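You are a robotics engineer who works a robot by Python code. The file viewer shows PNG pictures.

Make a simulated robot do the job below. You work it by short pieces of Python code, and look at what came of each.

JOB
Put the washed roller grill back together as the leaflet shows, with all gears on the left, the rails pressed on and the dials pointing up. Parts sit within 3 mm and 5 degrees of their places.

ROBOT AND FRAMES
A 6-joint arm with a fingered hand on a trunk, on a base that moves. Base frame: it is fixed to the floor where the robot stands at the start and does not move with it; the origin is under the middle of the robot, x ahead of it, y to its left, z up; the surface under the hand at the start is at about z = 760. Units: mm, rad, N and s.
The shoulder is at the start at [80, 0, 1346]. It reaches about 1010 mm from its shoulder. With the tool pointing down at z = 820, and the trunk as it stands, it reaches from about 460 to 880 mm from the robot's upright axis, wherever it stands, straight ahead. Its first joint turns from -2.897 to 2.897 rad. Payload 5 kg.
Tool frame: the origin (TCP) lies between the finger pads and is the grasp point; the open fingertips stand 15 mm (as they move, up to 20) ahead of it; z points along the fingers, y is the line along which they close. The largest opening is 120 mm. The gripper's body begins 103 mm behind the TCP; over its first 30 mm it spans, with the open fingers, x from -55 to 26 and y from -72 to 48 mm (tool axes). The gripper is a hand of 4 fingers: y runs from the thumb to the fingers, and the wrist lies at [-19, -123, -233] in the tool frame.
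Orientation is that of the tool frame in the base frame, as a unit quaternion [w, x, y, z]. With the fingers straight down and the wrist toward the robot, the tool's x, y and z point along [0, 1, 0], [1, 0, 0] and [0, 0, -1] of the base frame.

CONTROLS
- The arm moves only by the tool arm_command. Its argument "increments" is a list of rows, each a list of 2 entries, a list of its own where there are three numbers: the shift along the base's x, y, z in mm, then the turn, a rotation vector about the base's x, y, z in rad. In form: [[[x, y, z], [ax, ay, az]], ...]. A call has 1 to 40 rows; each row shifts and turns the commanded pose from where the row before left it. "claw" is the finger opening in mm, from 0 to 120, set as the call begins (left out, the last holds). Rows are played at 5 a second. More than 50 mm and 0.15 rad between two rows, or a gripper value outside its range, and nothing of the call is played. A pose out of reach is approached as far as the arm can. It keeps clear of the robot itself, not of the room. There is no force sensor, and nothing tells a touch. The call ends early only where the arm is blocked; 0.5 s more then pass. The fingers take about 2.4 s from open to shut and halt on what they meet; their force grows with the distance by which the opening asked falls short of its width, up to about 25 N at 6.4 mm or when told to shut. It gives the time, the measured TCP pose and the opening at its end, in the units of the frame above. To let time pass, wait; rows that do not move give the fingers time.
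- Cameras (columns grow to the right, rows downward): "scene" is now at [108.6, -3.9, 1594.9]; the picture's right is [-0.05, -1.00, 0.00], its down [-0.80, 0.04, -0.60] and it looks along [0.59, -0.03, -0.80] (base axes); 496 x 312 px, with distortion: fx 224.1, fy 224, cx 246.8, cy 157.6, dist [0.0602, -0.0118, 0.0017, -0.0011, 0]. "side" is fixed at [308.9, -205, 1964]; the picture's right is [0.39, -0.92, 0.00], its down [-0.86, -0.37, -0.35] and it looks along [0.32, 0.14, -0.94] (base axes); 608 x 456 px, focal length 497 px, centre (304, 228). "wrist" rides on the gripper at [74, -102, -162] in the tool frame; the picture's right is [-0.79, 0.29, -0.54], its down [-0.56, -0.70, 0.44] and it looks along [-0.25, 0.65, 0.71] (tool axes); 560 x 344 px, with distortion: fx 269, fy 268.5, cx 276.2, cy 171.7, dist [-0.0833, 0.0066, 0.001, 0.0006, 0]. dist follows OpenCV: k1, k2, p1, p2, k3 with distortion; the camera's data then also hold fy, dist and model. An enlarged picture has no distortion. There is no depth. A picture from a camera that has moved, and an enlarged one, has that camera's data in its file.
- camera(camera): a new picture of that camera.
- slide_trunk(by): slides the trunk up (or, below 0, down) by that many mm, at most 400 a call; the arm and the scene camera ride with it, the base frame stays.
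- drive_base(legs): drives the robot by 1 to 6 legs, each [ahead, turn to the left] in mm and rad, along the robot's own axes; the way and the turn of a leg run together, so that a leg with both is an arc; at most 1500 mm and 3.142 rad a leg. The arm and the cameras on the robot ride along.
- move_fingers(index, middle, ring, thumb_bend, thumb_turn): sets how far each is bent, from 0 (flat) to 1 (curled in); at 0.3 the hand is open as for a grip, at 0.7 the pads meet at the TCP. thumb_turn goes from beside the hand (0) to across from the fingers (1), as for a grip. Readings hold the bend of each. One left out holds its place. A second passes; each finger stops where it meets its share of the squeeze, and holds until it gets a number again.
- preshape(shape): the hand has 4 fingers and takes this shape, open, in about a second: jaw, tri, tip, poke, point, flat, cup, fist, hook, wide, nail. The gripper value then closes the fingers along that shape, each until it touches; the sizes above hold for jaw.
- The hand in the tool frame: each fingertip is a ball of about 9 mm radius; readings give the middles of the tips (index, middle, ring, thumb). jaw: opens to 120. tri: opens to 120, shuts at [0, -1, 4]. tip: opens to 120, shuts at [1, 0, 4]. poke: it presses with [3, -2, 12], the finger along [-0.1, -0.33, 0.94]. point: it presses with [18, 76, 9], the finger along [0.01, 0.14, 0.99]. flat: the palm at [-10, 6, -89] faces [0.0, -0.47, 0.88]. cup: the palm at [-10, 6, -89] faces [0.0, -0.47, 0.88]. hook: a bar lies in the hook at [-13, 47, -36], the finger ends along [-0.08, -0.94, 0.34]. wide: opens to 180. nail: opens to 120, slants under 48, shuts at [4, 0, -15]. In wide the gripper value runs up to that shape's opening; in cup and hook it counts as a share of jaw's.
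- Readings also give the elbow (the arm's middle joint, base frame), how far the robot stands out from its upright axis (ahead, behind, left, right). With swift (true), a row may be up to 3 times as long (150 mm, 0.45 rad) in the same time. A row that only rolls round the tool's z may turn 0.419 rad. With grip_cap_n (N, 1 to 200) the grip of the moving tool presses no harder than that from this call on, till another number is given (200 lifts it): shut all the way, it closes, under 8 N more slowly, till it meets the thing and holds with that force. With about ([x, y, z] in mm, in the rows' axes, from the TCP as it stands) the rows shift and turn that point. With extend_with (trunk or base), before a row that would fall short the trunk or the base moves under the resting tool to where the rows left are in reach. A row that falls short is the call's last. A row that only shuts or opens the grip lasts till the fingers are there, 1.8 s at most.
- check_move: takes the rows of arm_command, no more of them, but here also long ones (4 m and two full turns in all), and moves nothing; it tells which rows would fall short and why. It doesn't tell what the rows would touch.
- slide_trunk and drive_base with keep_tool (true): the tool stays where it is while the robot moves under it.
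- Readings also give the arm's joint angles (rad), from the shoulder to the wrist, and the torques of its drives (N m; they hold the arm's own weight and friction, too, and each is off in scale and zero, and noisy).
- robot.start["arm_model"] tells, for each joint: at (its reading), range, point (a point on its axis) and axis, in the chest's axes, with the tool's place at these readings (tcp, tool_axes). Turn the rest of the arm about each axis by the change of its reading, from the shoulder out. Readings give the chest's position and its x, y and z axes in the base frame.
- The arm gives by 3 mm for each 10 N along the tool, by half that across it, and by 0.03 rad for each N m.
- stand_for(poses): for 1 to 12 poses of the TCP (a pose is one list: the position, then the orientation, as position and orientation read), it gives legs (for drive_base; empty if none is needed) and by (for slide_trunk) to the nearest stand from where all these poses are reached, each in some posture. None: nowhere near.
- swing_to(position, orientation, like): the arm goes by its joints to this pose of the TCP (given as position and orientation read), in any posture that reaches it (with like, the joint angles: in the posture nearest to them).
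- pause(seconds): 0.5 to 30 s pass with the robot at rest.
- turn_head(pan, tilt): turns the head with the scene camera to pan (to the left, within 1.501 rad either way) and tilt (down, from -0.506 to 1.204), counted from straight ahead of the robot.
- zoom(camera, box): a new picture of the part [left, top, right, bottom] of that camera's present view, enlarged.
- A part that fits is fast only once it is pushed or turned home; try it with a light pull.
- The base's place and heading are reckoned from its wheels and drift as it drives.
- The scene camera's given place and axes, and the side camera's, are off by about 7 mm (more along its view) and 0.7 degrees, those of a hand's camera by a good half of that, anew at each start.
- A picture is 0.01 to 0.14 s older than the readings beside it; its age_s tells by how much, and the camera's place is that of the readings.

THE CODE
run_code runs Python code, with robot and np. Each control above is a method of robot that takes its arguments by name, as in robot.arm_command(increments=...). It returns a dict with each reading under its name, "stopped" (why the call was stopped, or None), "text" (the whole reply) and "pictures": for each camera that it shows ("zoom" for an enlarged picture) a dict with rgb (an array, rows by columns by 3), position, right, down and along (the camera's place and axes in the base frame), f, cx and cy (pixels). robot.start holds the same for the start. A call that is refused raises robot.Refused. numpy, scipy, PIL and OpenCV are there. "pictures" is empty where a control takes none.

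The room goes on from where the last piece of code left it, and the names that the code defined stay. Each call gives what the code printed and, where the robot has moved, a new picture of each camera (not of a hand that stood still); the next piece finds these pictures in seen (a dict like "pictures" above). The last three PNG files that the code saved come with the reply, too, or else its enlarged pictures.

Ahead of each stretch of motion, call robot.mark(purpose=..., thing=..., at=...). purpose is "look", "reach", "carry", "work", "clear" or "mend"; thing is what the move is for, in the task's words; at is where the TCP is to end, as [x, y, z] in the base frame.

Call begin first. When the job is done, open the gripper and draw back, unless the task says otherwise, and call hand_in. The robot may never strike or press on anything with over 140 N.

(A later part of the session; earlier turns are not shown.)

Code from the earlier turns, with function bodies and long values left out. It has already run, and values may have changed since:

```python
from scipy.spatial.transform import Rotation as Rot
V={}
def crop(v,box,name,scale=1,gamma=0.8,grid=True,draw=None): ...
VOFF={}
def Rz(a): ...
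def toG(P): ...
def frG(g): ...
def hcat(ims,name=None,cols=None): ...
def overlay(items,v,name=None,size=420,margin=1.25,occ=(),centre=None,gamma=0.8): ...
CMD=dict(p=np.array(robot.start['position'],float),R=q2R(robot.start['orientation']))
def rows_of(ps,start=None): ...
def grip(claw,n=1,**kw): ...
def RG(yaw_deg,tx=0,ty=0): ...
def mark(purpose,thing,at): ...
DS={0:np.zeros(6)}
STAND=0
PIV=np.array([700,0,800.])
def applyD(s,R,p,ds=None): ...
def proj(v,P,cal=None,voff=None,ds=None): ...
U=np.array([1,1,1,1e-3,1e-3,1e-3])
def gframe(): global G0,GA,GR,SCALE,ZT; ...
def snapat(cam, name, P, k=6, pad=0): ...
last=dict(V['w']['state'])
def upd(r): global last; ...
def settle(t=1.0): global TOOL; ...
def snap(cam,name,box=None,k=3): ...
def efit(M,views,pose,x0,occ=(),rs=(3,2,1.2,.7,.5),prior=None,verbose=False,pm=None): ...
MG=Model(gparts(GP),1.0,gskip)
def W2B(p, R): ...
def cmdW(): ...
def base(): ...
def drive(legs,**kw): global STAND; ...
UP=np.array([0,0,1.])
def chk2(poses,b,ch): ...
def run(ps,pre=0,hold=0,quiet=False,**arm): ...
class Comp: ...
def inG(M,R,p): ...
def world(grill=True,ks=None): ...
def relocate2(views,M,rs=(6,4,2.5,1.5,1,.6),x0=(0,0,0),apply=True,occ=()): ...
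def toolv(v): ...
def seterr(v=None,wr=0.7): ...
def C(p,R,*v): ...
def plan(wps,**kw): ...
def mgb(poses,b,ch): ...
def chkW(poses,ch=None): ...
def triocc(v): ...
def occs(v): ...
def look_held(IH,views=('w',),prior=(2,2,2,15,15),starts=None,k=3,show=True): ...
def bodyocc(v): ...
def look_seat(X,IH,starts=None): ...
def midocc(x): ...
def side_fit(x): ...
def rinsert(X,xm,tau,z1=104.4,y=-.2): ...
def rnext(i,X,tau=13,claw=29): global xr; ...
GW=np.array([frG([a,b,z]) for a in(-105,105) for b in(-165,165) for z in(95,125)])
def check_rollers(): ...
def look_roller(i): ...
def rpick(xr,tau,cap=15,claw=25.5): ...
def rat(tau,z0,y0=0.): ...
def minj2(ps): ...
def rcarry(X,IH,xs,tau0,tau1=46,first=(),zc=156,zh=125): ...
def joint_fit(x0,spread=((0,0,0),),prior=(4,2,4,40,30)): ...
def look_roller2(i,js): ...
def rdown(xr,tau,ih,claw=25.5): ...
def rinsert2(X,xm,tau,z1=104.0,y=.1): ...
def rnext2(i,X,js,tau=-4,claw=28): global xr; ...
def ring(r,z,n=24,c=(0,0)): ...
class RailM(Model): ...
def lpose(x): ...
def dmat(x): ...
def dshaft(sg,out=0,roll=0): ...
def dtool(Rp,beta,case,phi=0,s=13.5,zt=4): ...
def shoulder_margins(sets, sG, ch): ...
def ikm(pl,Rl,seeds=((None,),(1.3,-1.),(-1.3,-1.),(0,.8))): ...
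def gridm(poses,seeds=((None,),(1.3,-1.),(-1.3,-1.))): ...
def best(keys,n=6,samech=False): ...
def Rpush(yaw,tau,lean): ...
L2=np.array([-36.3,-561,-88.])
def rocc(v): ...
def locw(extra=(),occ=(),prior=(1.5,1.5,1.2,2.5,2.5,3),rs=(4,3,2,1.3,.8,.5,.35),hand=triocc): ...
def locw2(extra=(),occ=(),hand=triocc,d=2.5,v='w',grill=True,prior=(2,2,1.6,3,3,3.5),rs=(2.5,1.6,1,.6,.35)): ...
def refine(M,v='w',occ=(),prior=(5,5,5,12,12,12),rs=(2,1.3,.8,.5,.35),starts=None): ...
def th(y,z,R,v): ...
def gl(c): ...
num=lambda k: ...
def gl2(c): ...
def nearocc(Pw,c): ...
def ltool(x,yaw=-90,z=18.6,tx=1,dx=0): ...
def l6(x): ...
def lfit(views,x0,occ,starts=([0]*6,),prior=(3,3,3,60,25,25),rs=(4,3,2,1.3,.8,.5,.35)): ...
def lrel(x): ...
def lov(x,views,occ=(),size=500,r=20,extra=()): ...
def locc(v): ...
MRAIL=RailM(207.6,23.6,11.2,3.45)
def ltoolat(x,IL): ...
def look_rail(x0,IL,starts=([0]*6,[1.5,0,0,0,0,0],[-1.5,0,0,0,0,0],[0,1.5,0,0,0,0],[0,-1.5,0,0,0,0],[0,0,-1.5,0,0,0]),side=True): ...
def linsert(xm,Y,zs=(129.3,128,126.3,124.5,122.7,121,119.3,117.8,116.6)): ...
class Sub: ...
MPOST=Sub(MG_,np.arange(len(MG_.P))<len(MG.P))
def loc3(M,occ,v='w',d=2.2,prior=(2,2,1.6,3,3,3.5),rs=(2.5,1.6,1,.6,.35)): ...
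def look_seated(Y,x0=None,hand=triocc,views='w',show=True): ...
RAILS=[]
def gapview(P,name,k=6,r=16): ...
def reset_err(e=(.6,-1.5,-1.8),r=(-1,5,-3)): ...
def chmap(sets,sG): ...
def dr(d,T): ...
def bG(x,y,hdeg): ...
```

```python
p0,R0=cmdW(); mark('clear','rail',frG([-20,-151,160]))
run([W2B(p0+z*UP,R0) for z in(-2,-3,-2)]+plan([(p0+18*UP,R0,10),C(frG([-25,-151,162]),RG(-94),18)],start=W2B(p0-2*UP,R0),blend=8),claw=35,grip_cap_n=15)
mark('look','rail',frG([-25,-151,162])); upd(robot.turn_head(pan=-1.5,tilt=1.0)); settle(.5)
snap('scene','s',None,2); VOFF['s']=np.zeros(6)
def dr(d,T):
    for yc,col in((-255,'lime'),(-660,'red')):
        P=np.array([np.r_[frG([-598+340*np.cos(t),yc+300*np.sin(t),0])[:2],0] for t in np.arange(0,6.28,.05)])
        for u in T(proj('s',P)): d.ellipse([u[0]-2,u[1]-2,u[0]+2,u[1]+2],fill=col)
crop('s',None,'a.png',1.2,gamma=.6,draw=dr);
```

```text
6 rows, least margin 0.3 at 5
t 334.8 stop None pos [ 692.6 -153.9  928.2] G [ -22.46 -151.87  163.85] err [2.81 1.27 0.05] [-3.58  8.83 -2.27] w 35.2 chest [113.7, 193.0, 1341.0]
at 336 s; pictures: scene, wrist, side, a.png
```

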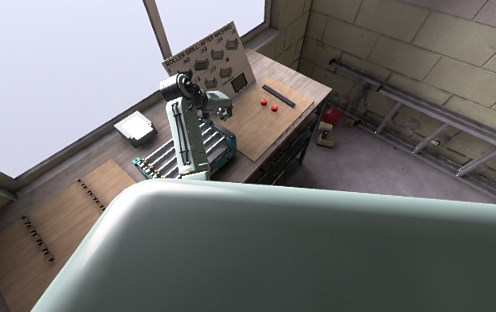

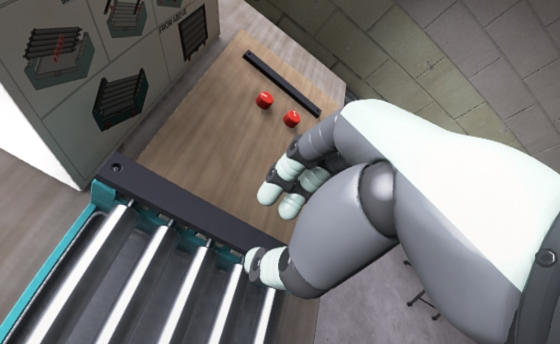

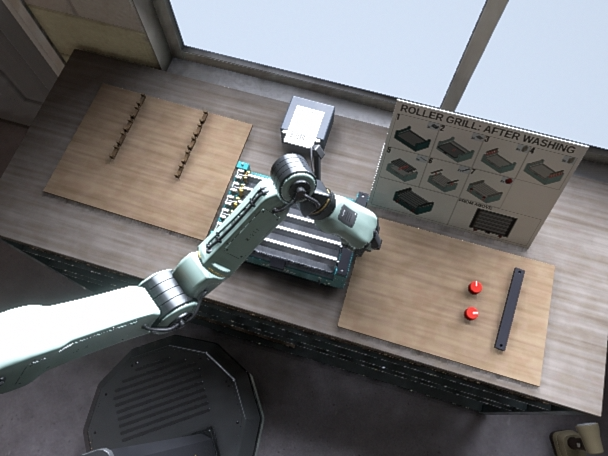

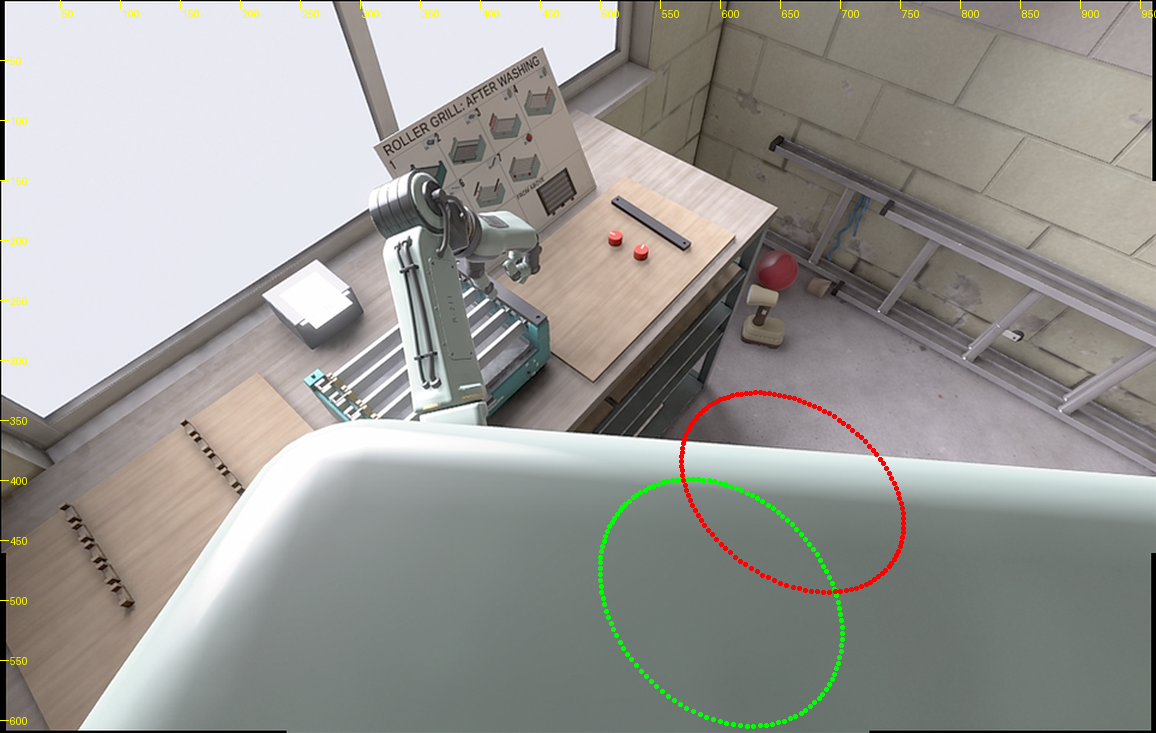

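```python
mark('reach','rail',frG([-36,-561,19]))
r=drive([[-85,np.radians(90-35.6)],[-25,0]],keep_tool=True); print(r['stopped'],toG(np.r_[base()[:2],0]),np.degrees(base()[2]-GA))
print(r['text'][:600])
```

```text
[113.9, 192.6, 0.727] -> [89.3, 92.3, 1.669]
t 345.2 stop None pos [ 691.5 -159.4  927.4] G [ -24.13 -157.23  163.05] err [ 1.71 -4.23 -0.75] [-5.5   4.8  -6.27] w 35.2 chest [88.8, 91.2, 1341.0]
None [-596.44  156.55 -764.35] 89.57535845072742
time: 345.2
position: [691.5, -159.4, 927.4]
orientation: [0.002, 1.0, 0.015, 0.0]
width: 35.2
shape: tri
bend: [0.58, 0.58, 0.95, 0.58, 1.0]
fingertips: [[11.5, 26.4, 4.7], [-10.7, 26.0, 4.4], [-33.4, -8.8, -65.6], [-0.3, -27.3, 3.6]]
joint angles: [2.007, 0.716, 0.0, 1.271, -0.606, -1.693, 1.038]
joint torques: [0.0, 25.19, 0.44, 8.2, -0.96, 0.84, 0.06]
elbow: [359.9, 71.9, 1058.7]
trunk travel left (down, up): [-620.0, 220.0]
robot x, y, heading: [89.3, 92.3, 1.669]
stands out: [296.0, 380.0, 338.0, 675.0]
chest position: [88.8, 91.2, 1341.0]
chest axes: [[-0.0996, 0.995, 0.0012], [-0.995,
at 345 s; pictures: scene, wrist, side
```

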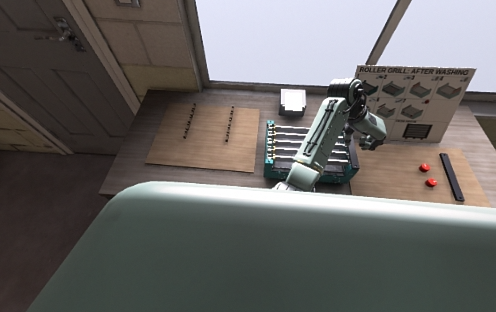

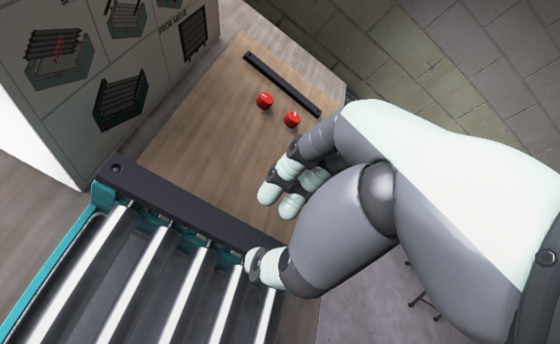

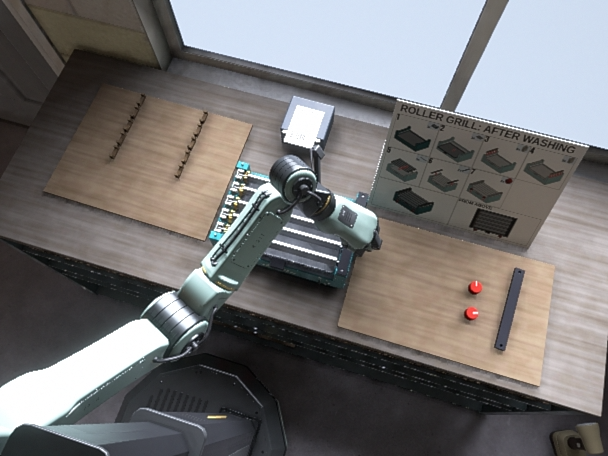

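```python
settle(.5); snap('wrist','w',None,3)
Mw=Comp([(MG,np.eye(3),np.zeros(3)),inG(MRAIL,*l6(RAILS[0])),inG(MRAIL,*lpose(L2))])
x=relocate2(['w'],Mw,occ=[triocc]+rocc('w'))
overlay([(Mw,GR,G0)],'w','a.png',size=1000,margin=1,centre=frG([[105,-140,125],[0,-100,110],[60,-560,10],[-130,-560,10]]),occ=[triocc('w')]+rocc('w'),gamma=.6)
hd=np.degrees(base()[2]+DS[STAND][5]-GA); print(hd,toG(applyD(STAND,np.eye(3),np.r_[base()[:2],0])[1]))
if abs(hd-90)<1.5:
    r=drive([[-410,0]]); print(r['stopped'],toG(np.r_[base()[:2],0]),np.degrees(base()[2]-GA))
```

```text
med 0.06 n 394 q 0.25 sd [0.23 0.11 1.41]
stand 3 [-2.63  4.01  0.    0.    0.    8.28]
90.04980451466928 [-599.91  155.87 -764.35]
[89.3, 92.3, 1.669] -> [130.0, -314.2, 1.667]
t 348.0 stop None pos [ 733.3 -564.5  928.5] G [ -25.27 -564.48  164.15] err [ 3.31 -1.63  0.35] [-5.5   4.81 -4.27] w 35.2 chest [130.4, -313.8, 1340.5]
None [-598.82 -251.97 -764.35] 89.46076689170125
at 348 s; pictures: scene, wrist, side, a.png
```

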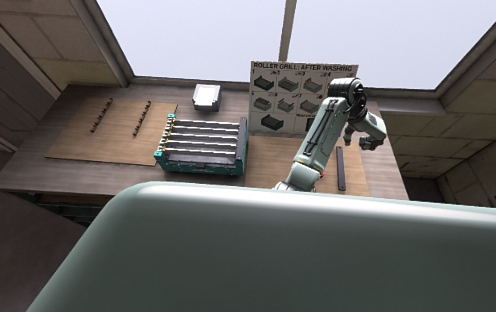

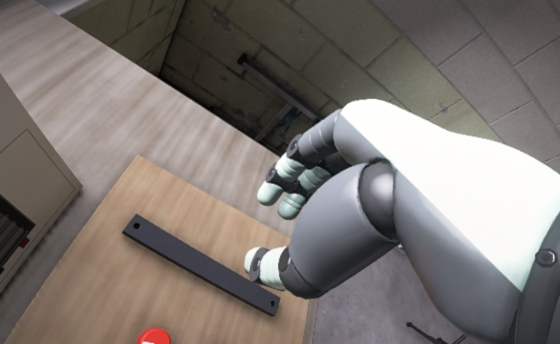

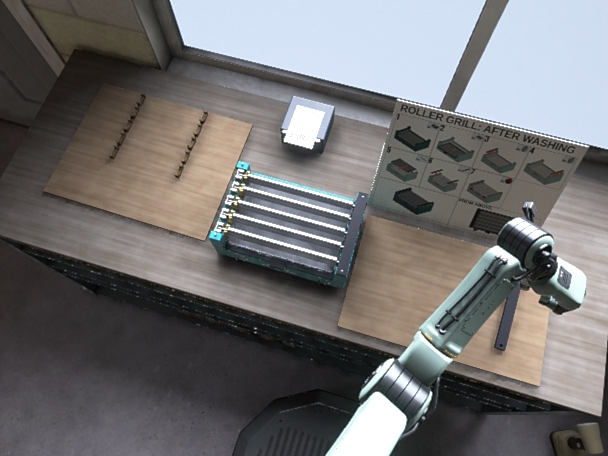

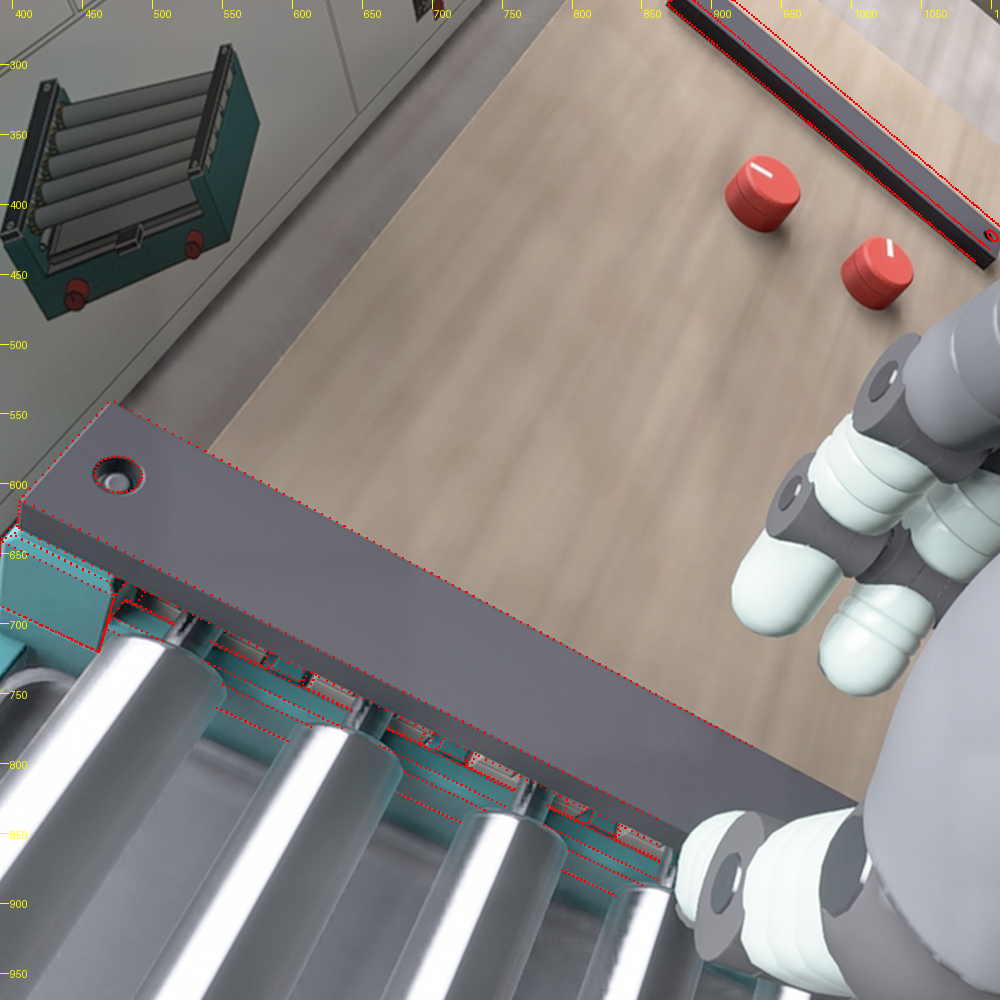

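```python
settle(.8); snap('wrist','w',None,3); snapat('scene','s',np.r_[GW,frG([[60,-570,10],[-140,-550,10]])],6,5)
snap('side','d',[440,250,560,370],6); VOFF['d']=VOFF['dB'].copy(); XOCC=[-40,200]; L2=efit(MRAIL,['d'],lpose,L2,occ=[locc],rs=(1.3,.8,.5),prior=(1,1,5)); print(L2,efit.q)
Mr=Comp([inG(MRAIL,*lpose(L2))]); Mw=Comp(world(ks=[]).items+[inG(MRAIL,*l6(RAILS[0])),inG(MRAIL,*lpose(L2))])
xa=relocate2(['s'],Mw,occ=rocc('s'),apply=False); xb=relocate2(['w'],Mr,occ=[triocc],apply=False); print(xa,xb)
def eff(x,P): return (Rz(x[2]*1e-3)@(P-PIV)+PIV+[x[0],x[1],0]-P)@GR
for P in(frG([-36,-561,0]),frG([0,151,0])): print(eff(xa,P),eff(xb,P))
```

```text
[ -36.02 -561.14  -87.94] 0.5457875457875457
med 0.068 n 1154 q 0.19 sd [0.16 0.09 0.67]
med 0.02 n 310 q 0.66 sd [0.49 0.05 0.8 ]
[-0.08 -3.05 -6.67] [ 0.11 -4.18 -8.28]
[-4.14 -2.76  0.  ] [-4.98 -3.84  0.  ]
[ 0.6  -3.02  0.  ] [ 0.91 -4.17  0.  ]
at 348 s; pictures: 1956_zoom.png, 1957_zoom.png, 1958_zoom.png
```

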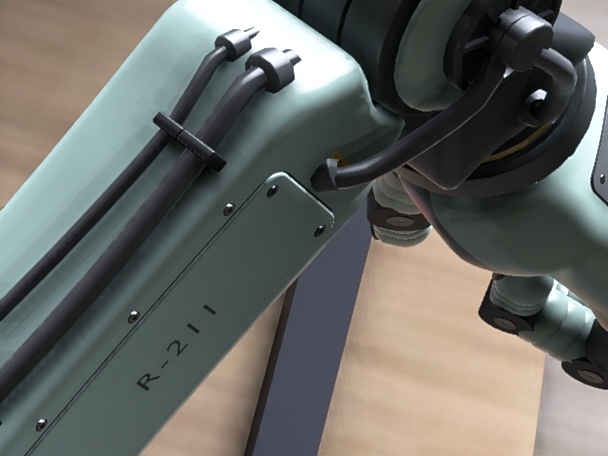

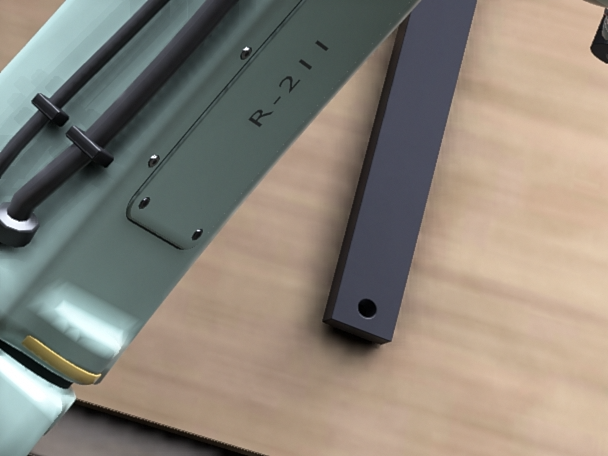

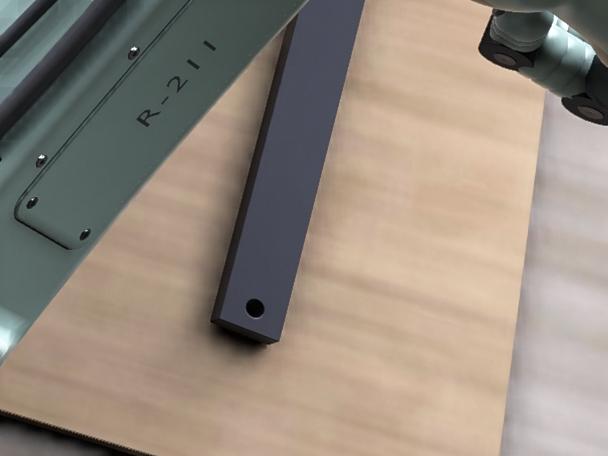

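```python
x=(xa+xb)/2; Q=Rz(x[2]*1e-3); d_=DS[STAND]; DS[STAND]=np.r_[Q@d_[:3]+[x[0],x[1],0],0,0,d_[5]+x[2]*1e-3]; print(DS[STAND]/U)
reset_err((1.5,-1,-1),(-3,6,-4))
a,Ra=ltool(L2,z=17.9,tx=-1)
ps=plan([C(a+22*UP,Ra,32)]); run(ps); settle(.8); print(last['fingertips'])
snap('wrist','w',None,3); loc3(Mr,[triocc],d=1.5); seterr('w'); print(toG(toolv('w')[1]))
overlay([(Mr,GR,G0)],'w','a.png',size=1100,margin=1.1,occ=[triocc('w')],gamma=.6);
```

```text
[-2.59  0.42  0.    0.    0.    0.81]
5 rows, least margin 0.34 at 0
t 349.4 stop None pos [ 726.2 -564.5  803.4] G [ -32.33 -563.73   39.05] err [ 3.4  -2.58 -1.85] [-2.12  1.82 -2.84] w 35.2 chest [130.2, -315.7, 1341.8]
[[11.5, 26.4, 4.7], [-10.7, 26.0, 4.4], [-33.4, -8.8, -65.6], [-0.3, -27.3, 3.6]]
[0.47, 0.46, 0.45, 0.45, 0.44, 0.42, 0.42, 0.42] voff [-0.48  0.01  0.49  0.01  0.8  -0.08] sd [0.65 0.54 0.49 2.7  2.36 1.45]
err G [ 2.27 -2.35 -1.96] [-4.51  4.23 -0.14]
[ -35.25 -562.49   38.94]
at 349 s; pictures: scene, wrist, side, a.png
```

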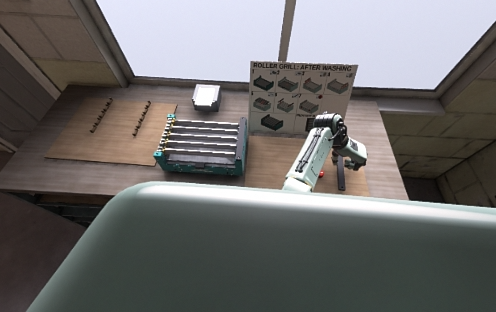

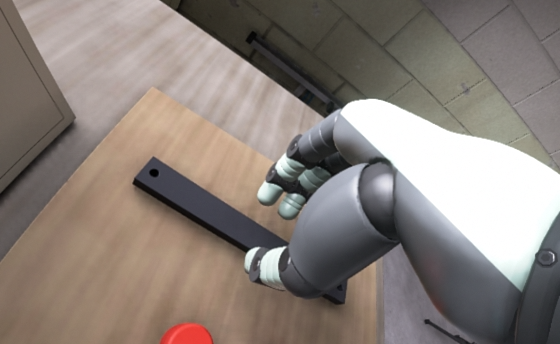

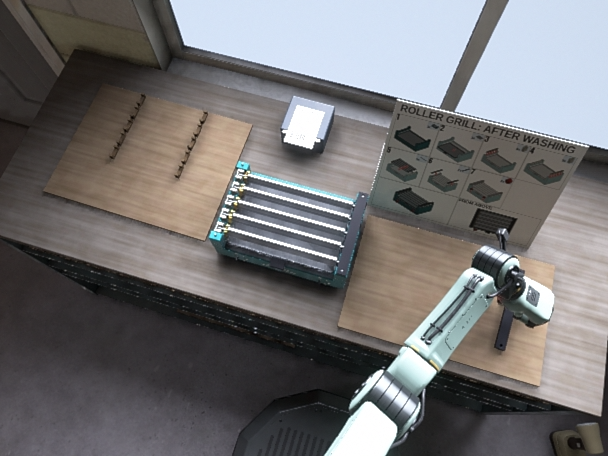

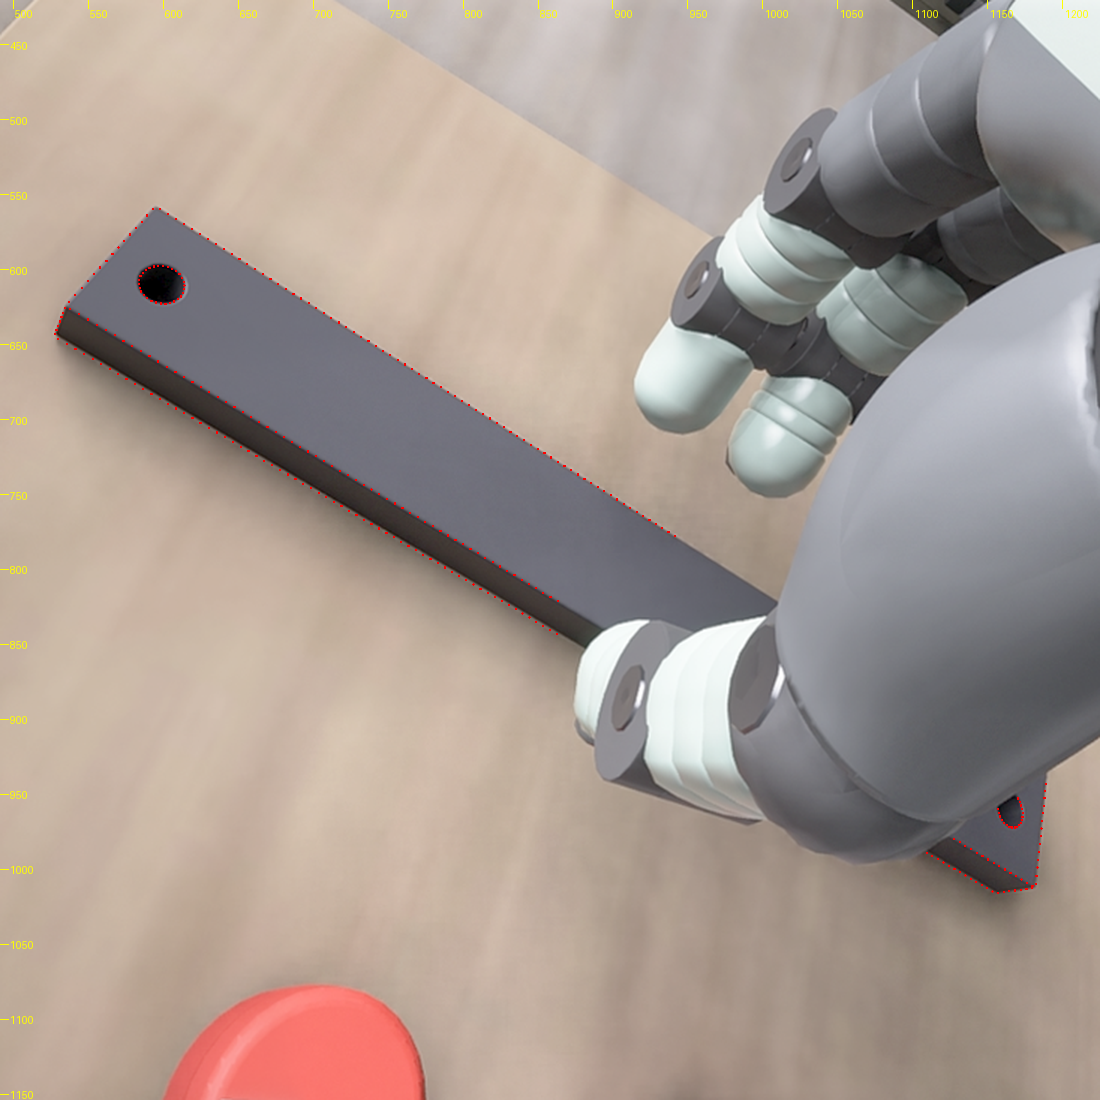

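```python
a,Ra=ltool(L2,z=17.6,tx=-1)
run([W2B(*C(a+z*UP,Ra)) for z in(16,9.5,4.5,1.5,0)],quiet=True); print(last['fingertips'],last['joint torques'])
grip(0,6,grip_cap_n=15); print(last['joint torques'])
settle(.3); snap('wrist','w',None,3); VOFF['w']=np.zeros(6); xg=lfit(['w'],[L2[0],L2[1],4,0,0,L2[2]],[triocc],starts=[[0]*6,[0,1.5,0,0,0,-15],[0,1.5,0,0,0,15]],prior=(2,2,2,15,10,25)); IL=lrel(xg); print('on the mat',IL[1],Rot.from_matrix(IL[0]@np.diag([1,-1,-1.])).as_rotvec()*1e3)
mark('carry','rail',frG([0,151,132]))
p0,R0=CMD['p'].copy(),CMD['R'].copy(); run([(p0+[0,0,z],R0) for z in(2,6,13,21,27,30)]); print(last['fingertips'])
settle(.5); snap('wrist','w',None,3); VOFF['w']=np.zeros(6); Rt,pt=toolv('w'); x0=np.r_[toG(pt+Rt@IL[1]),Rot.from_matrix(GR.T@Rt@IL[0]).as_rotvec()*1e3]
xg=lfit(['w'],x0,[triocc],starts=[[0]*6,[0,0,-2,0,0,0],[0,1,-1,0,0,-15],[0,1,-1,0,-15,0],[0,1,-1,0,15,0]],prior=(2,2,2,30,20,25)); IL=lrel(xg); print('lifted',IL[1],Rot.from_matrix(IL[0]@np.diag([1,-1,-1.])).as_rotvec()*1e3)
overlay([(MRAIL,*l6(xg))],'w','a.png',size=1100,margin=1.1,occ=[triocc('w')],gamma=.6);
```

```text
[[11.5, 26.4, 4.7], [-10.7, 26.0, 4.4], [-33.4, -8.8, -65.6], [-1.4, -28.3, 3.3]] [-0.25, 23.56, 0.17, 7.99, -0.87, 0.7, 0.22]
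t 352.7 stop None pos [ 725.3 -563.2  784.5] G [ -33.09 -562.34   20.15] err [ 3.41 -2.54  0.59] [-4.04  8.72 -5.02] w 17.9 chest [130.0, -315.6, 1341.8]
[[11.1, 15.3, 5.1], [-10.9, 15.0, 3.6], [-33.2, -7.2, -75.6], [-0.1, -22.8, 3.1]] [0.66, 0.66, 1.0, 0.62, 1.0]
[0.28, 22.11, 0.2, 7.93, -1.08, 0.51, 0.15]
[0.4, 0.4, 0.39] x [ -36.29 -557.95    4.83   -3.38    1.34 -107.42] sd [0.16 0.35 0.45 8.34 6.35 3.72]
on the mat [-0.07 -3.68 16.  ] [13.89  4.88 15.1 ]
t 354.4 stop None pos [ 725.6 -563.9  814.7] G [ -32.86 -563.07   50.35] err [ 3.71 -3.24  0.79] [-6.04  8.71 -5.02] w 17.9 chest [130.3, -315.8, 1341.8]
[[11.1, 15.3, 5.1], [-11.1, 14.5, 4.5], [-32.6, -5.3, -78.6], [-0.1, -22.8, 3.1]]
[0.38, 0.37, 0.37, 0.36, 0.35] x [ -35.61 -558.43   32.88  -14.45   -0.85 -114.28] sd [ 0.17  0.52  0.62 12.42  9.88  5.32]
lifted [-0.1  -3.42 16.29] [ 4.98  6.53 21.74]
at 354 s; pictures: scene, wrist, side, a.png
```

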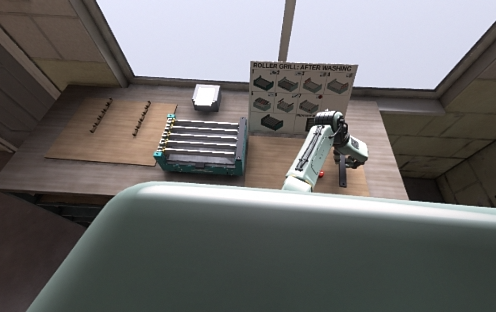

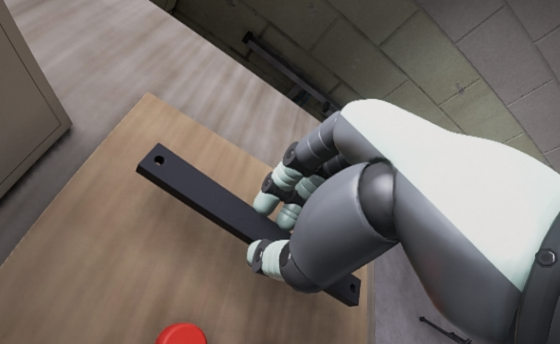

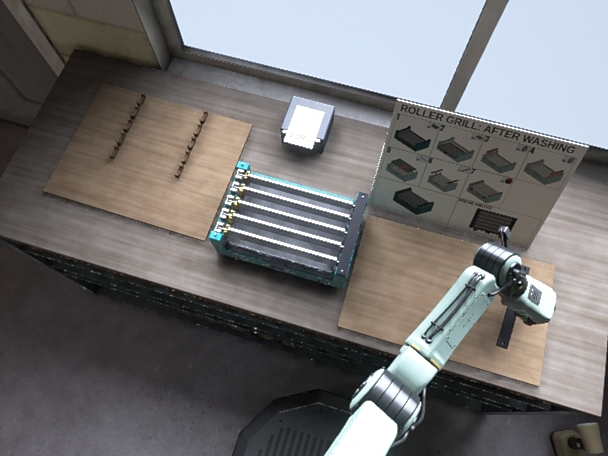

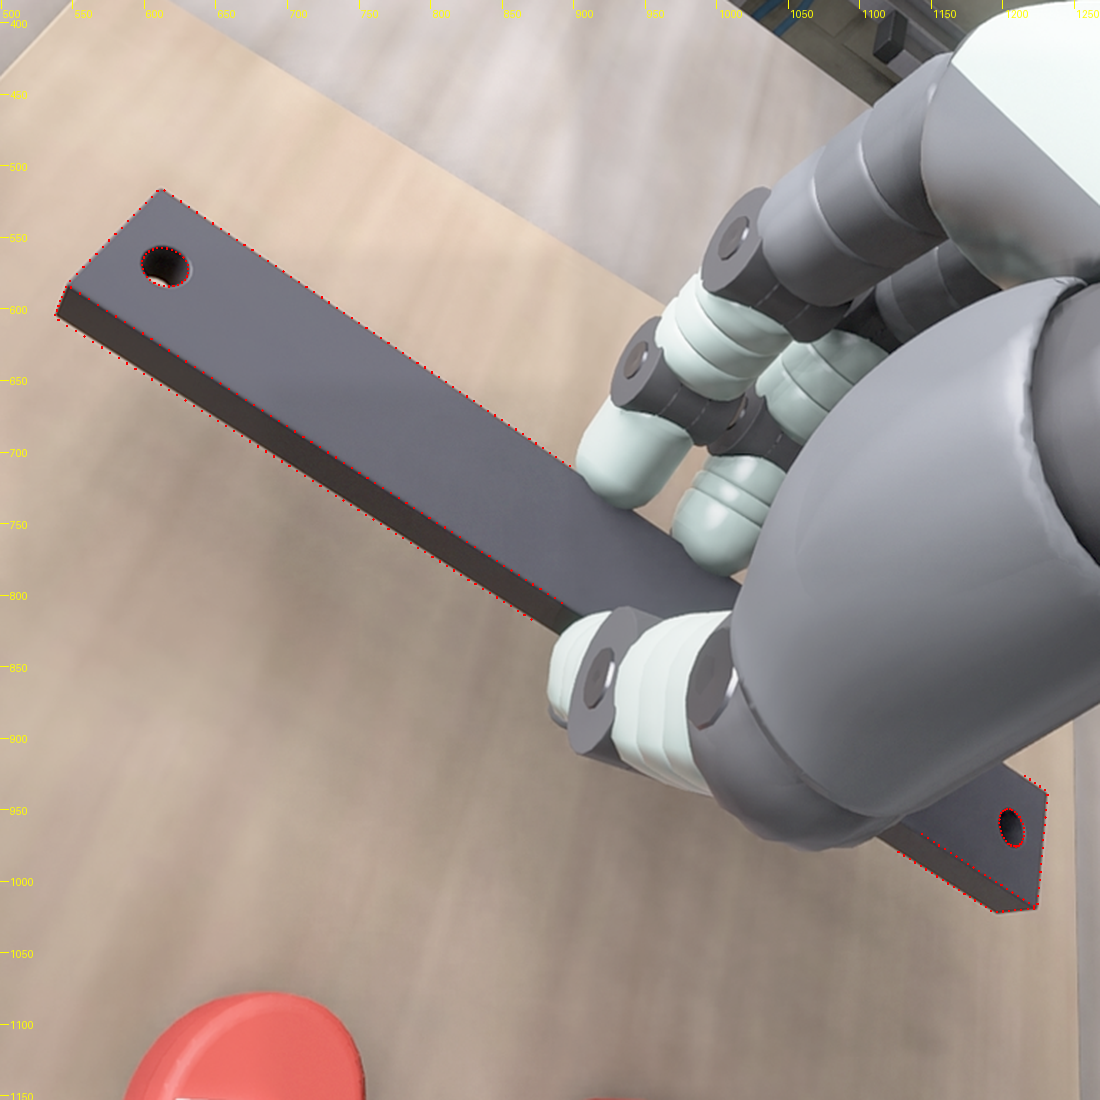

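```python
reset_err((1.,-.5,-1.5),(-1,4,-3))
def lw(pos,f,v): return C(*ltoolat([*pos,0,0,(1-f)*xg[5]+f*np.pi*1e3],IL),v)
ps=plan([lw((-34,-505,108),.1,26),lw((-26,-310,147),.4,36),lw((-14,-110,147),.7,36),lw((-2,95,147),.98,32),lw((0,148,141),1,18),lw((0,151,129.5),1,9)],blend=35,w=.125)
print(np.array([toG(p) for p,R in ps]).round(0).astype(int).tolist())
t=robot.check_move(increments=rows_of(ps))['text'].split('\n')[0]; print(t); assert t.startswith('every')
run(ps); print(last['fingertips']); IL=(IL[0]@Rz(np.pi),IL[1])
def look_rail2(Y,IL,xocc):
    global XOCC
    settle(.8); snap('wrist','w',None,3); VOFF['w']=np.zeros(6); Rt,pt=toolv('w')
    loc3(MPOST,[triocc,(MRAIL,Rt@IL[0],pt+Rt@IL[1])]+rocc('w')); seterr('w'); Rt,pt=toolv('w'); x=np.r_[toG(pt+Rt@IL[1]),Rot.from_matrix(GR.T@Rt@IL[0]).as_rotvec()*1e3]; print('expected',x)
    snapat('side','d',frG([[a_,Y+b_,125] for a_ in(-125,125) for b_ in(-30,30)]),6,3); VOFF['d']=VOFF['dB'].copy(); XOCC=xocc
    xw=lfit(['w'],x,[locc],starts=([0]*6,[1.5,0,0,0,0,0],[-1.5,0,0,0,0,0],[0,1.5,0,0,0,0],[0,-1.5,0,0,0,0],[0,0,-1.5,0,0,0],[0,0,2,0,0,0]),prior=(2,2,2,20,15,15),rs=(2,1.3,.8,.5,.35))
    xj=lfit(['w','d'],xw,[locc],starts=[[0]*6,[0,.5,1,0,-10,3],[0,0,0,0,10,-5]],prior=(2,2,2,20,15,15),rs=(1.5,1,.7,.5,.35)); I=lrel(xj); print('in tool',I[1])
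    for x in(xw,xj): R,p=l6(x); print(toG(np.array([[95,0,0],[-95,0,0]])@R.T+p).round(2).tolist())
    hcat(lov(xj,'wd',[triocc,(MRAIL,R,p)],size=600,r=24,extra=[(MPOST,GR,G0)]),'a.png',2); return xj
xj=look_rail2(151,IL,[-55,200])
```

```text
32 rows, least margin 0.28 at 25
[[-36, -552, 60], [-34, -538, 81], [-33, -524, 102], [-32, -504, 121], [-30, -480, 131], [-29, -455, 136], [-28, -431, 141], [-27, -406, 146], [-25, -382, 151], [-24, -357, 156], [-23, -332, 160], [-21, -307, 163], [-20, -282, 165], [-18, -257, 165], [-17, -231, 165], [-16, -206, 165], [-14, -181, 165], [-13, -155, 165], [-11, -130, 165], [-10, -103, 165], [-8, -76, 165], [-7, -49, 165], [-6, -21, 165], [-5, 6, 165], [-3, 34, 165], [-2, 62, 165], [-1, 90, 165], [0, 112, 163], [1, 130, 161], [1, 148, 159], [1, 153, 151], [1, 154, 147]]
every row is in reach
t 361.2 stop None pos [689.2 149.4 911.8] G [  6.13 150.1  147.45] err [ 5.15 -3.53  0.14] [ 3.76 -3.54 -3.47] w 0.9 chest [130.0, -315.7, 1341.8]
[[10.5, 10.2, 5.1], [-11.0, 7.0, 4.7], [-33.1, -8.1, -65.9], [0.0, -13.7, 3.6]]
[0.22, 0.21, 0.21, 0.21, 0.2, 0.2, 0.2, 0.14] voff [-0.65 -0.03  0.99  0.21 -0.19  1.26] sd [0.69 0.56 0.5  2.46 2.5  1.24]
err G [ 3.24 -2.33  1.63] [ 5.8  -4.12 -2.53]
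expected [  2.37 149.28 132.61   6.79  -8.13   0.46]
[0.09, 0.07, 0.06, 0.06, 0.06, 0.06, 0.06] x [  3.48 151.38 131.93   8.46  -2.75  -0.26] sd [ 0.16  0.41  0.76 13.73 10.23  5.41]
[0.1, 0.08, 0.08] x [  3.51 151.33 132.06  11.     0.1    1.3 ] sd [ 0.09  0.17  0.26 12.91  2.59  1.53]
in tool [-1.27 -1.4  16.89]
[[98.48, 151.35, 132.19], [-91.52, 151.4, 131.67]]
[[98.51, 151.45, 132.05], [-91.49, 151.21, 132.07]]
at 361 s; pictures: scene, wrist, side, a.png
```

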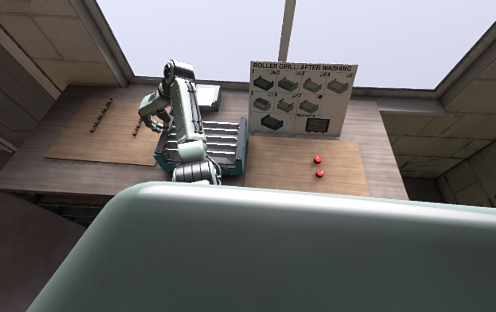

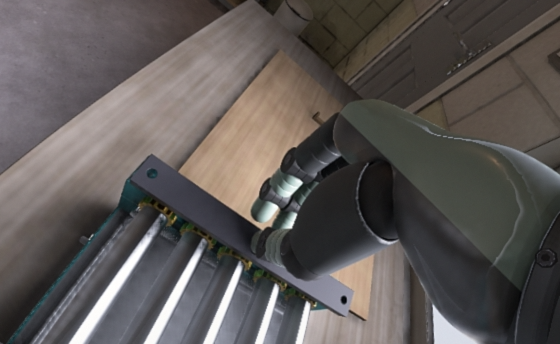

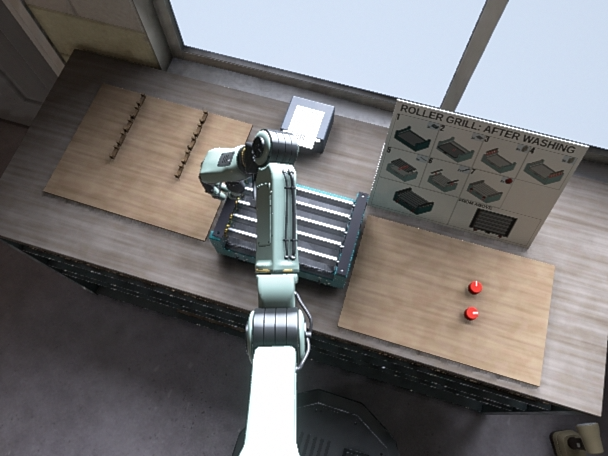

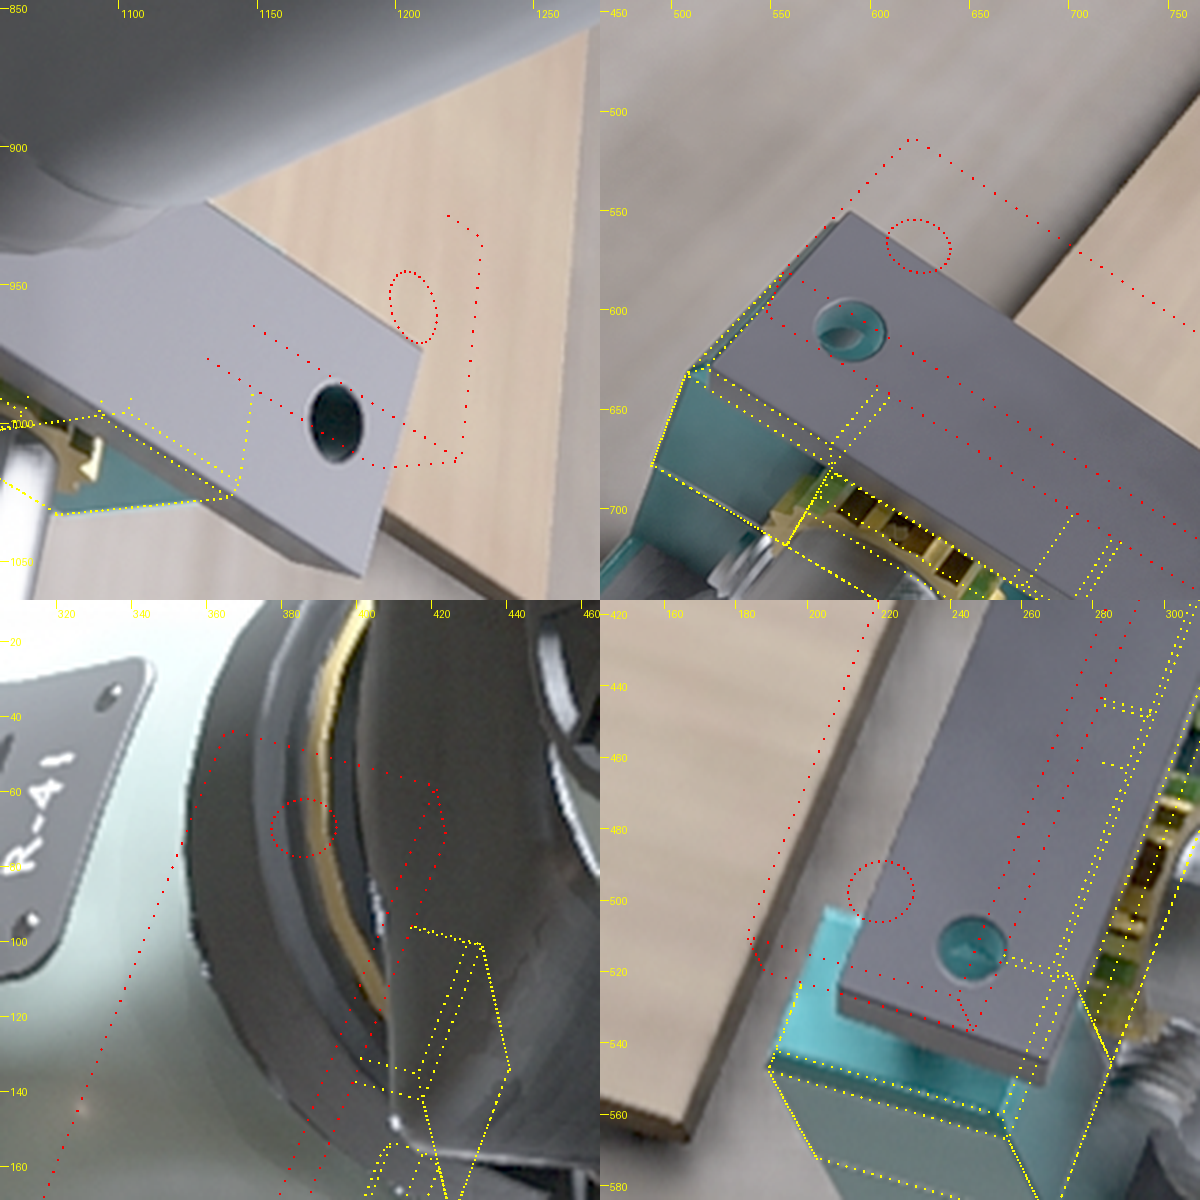

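```python
XOCC=[-45,200]
snapat('scene','s',frG([[a_,150+b_,125] for a_ in(-125,125) for b_ in(-40,40)]),6,3); VOFF['s']=np.zeros(6)
st=[[0,dy,dz,r,0,yw] for dy in(-2,2) for dz in(-2,2) for r in(-120,0,120) for yw in(-20,15)]
xf=lfit(['w','d'],[2,138,124,330,0,-25],[locc],starts=st,prior=(4,6,6,200,40,50),rs=(5,3,2,1.3,.8,.5)); R,p=l6(xf); print(toG(np.array([[95,0,0],[-95,0,0]])@R.T+p).round(2).tolist())
hcat(lov(xf,'wd',[triocc,(MRAIL,R,p)],size=600,r=26,extra=[(MPOST,GR,G0)]),'a.png',2); crop('s',None,'b.png',2.5,gamma=.6)
overlay([(MRAIL,R,p)],'w','c.png',size=1300,margin=1.15,occ=[triocc('w')],gamma=.55);
```

```text
[0.52, 0.51, 0.51, 0.5, 0.49, 0.49, 0.49, 0.49, 0.3, 0.18, 0.17, 0.17, 0.17, 0.17, 0.17, 0.15, 0.15, 0.14, 0.14, 0.14, 0.14, 0.13, 0.12, 0.12] x [  3.11 143.43 123.4  196.35  -3.76 -11.31] sd [ 0.14  0.17  0.29 10.74  2.83  1.15]
[[98.11, 142.32, 123.65], [-91.88, 144.53, 123.15]]
at 361 s; pictures: a.png, b.png, c.png
```

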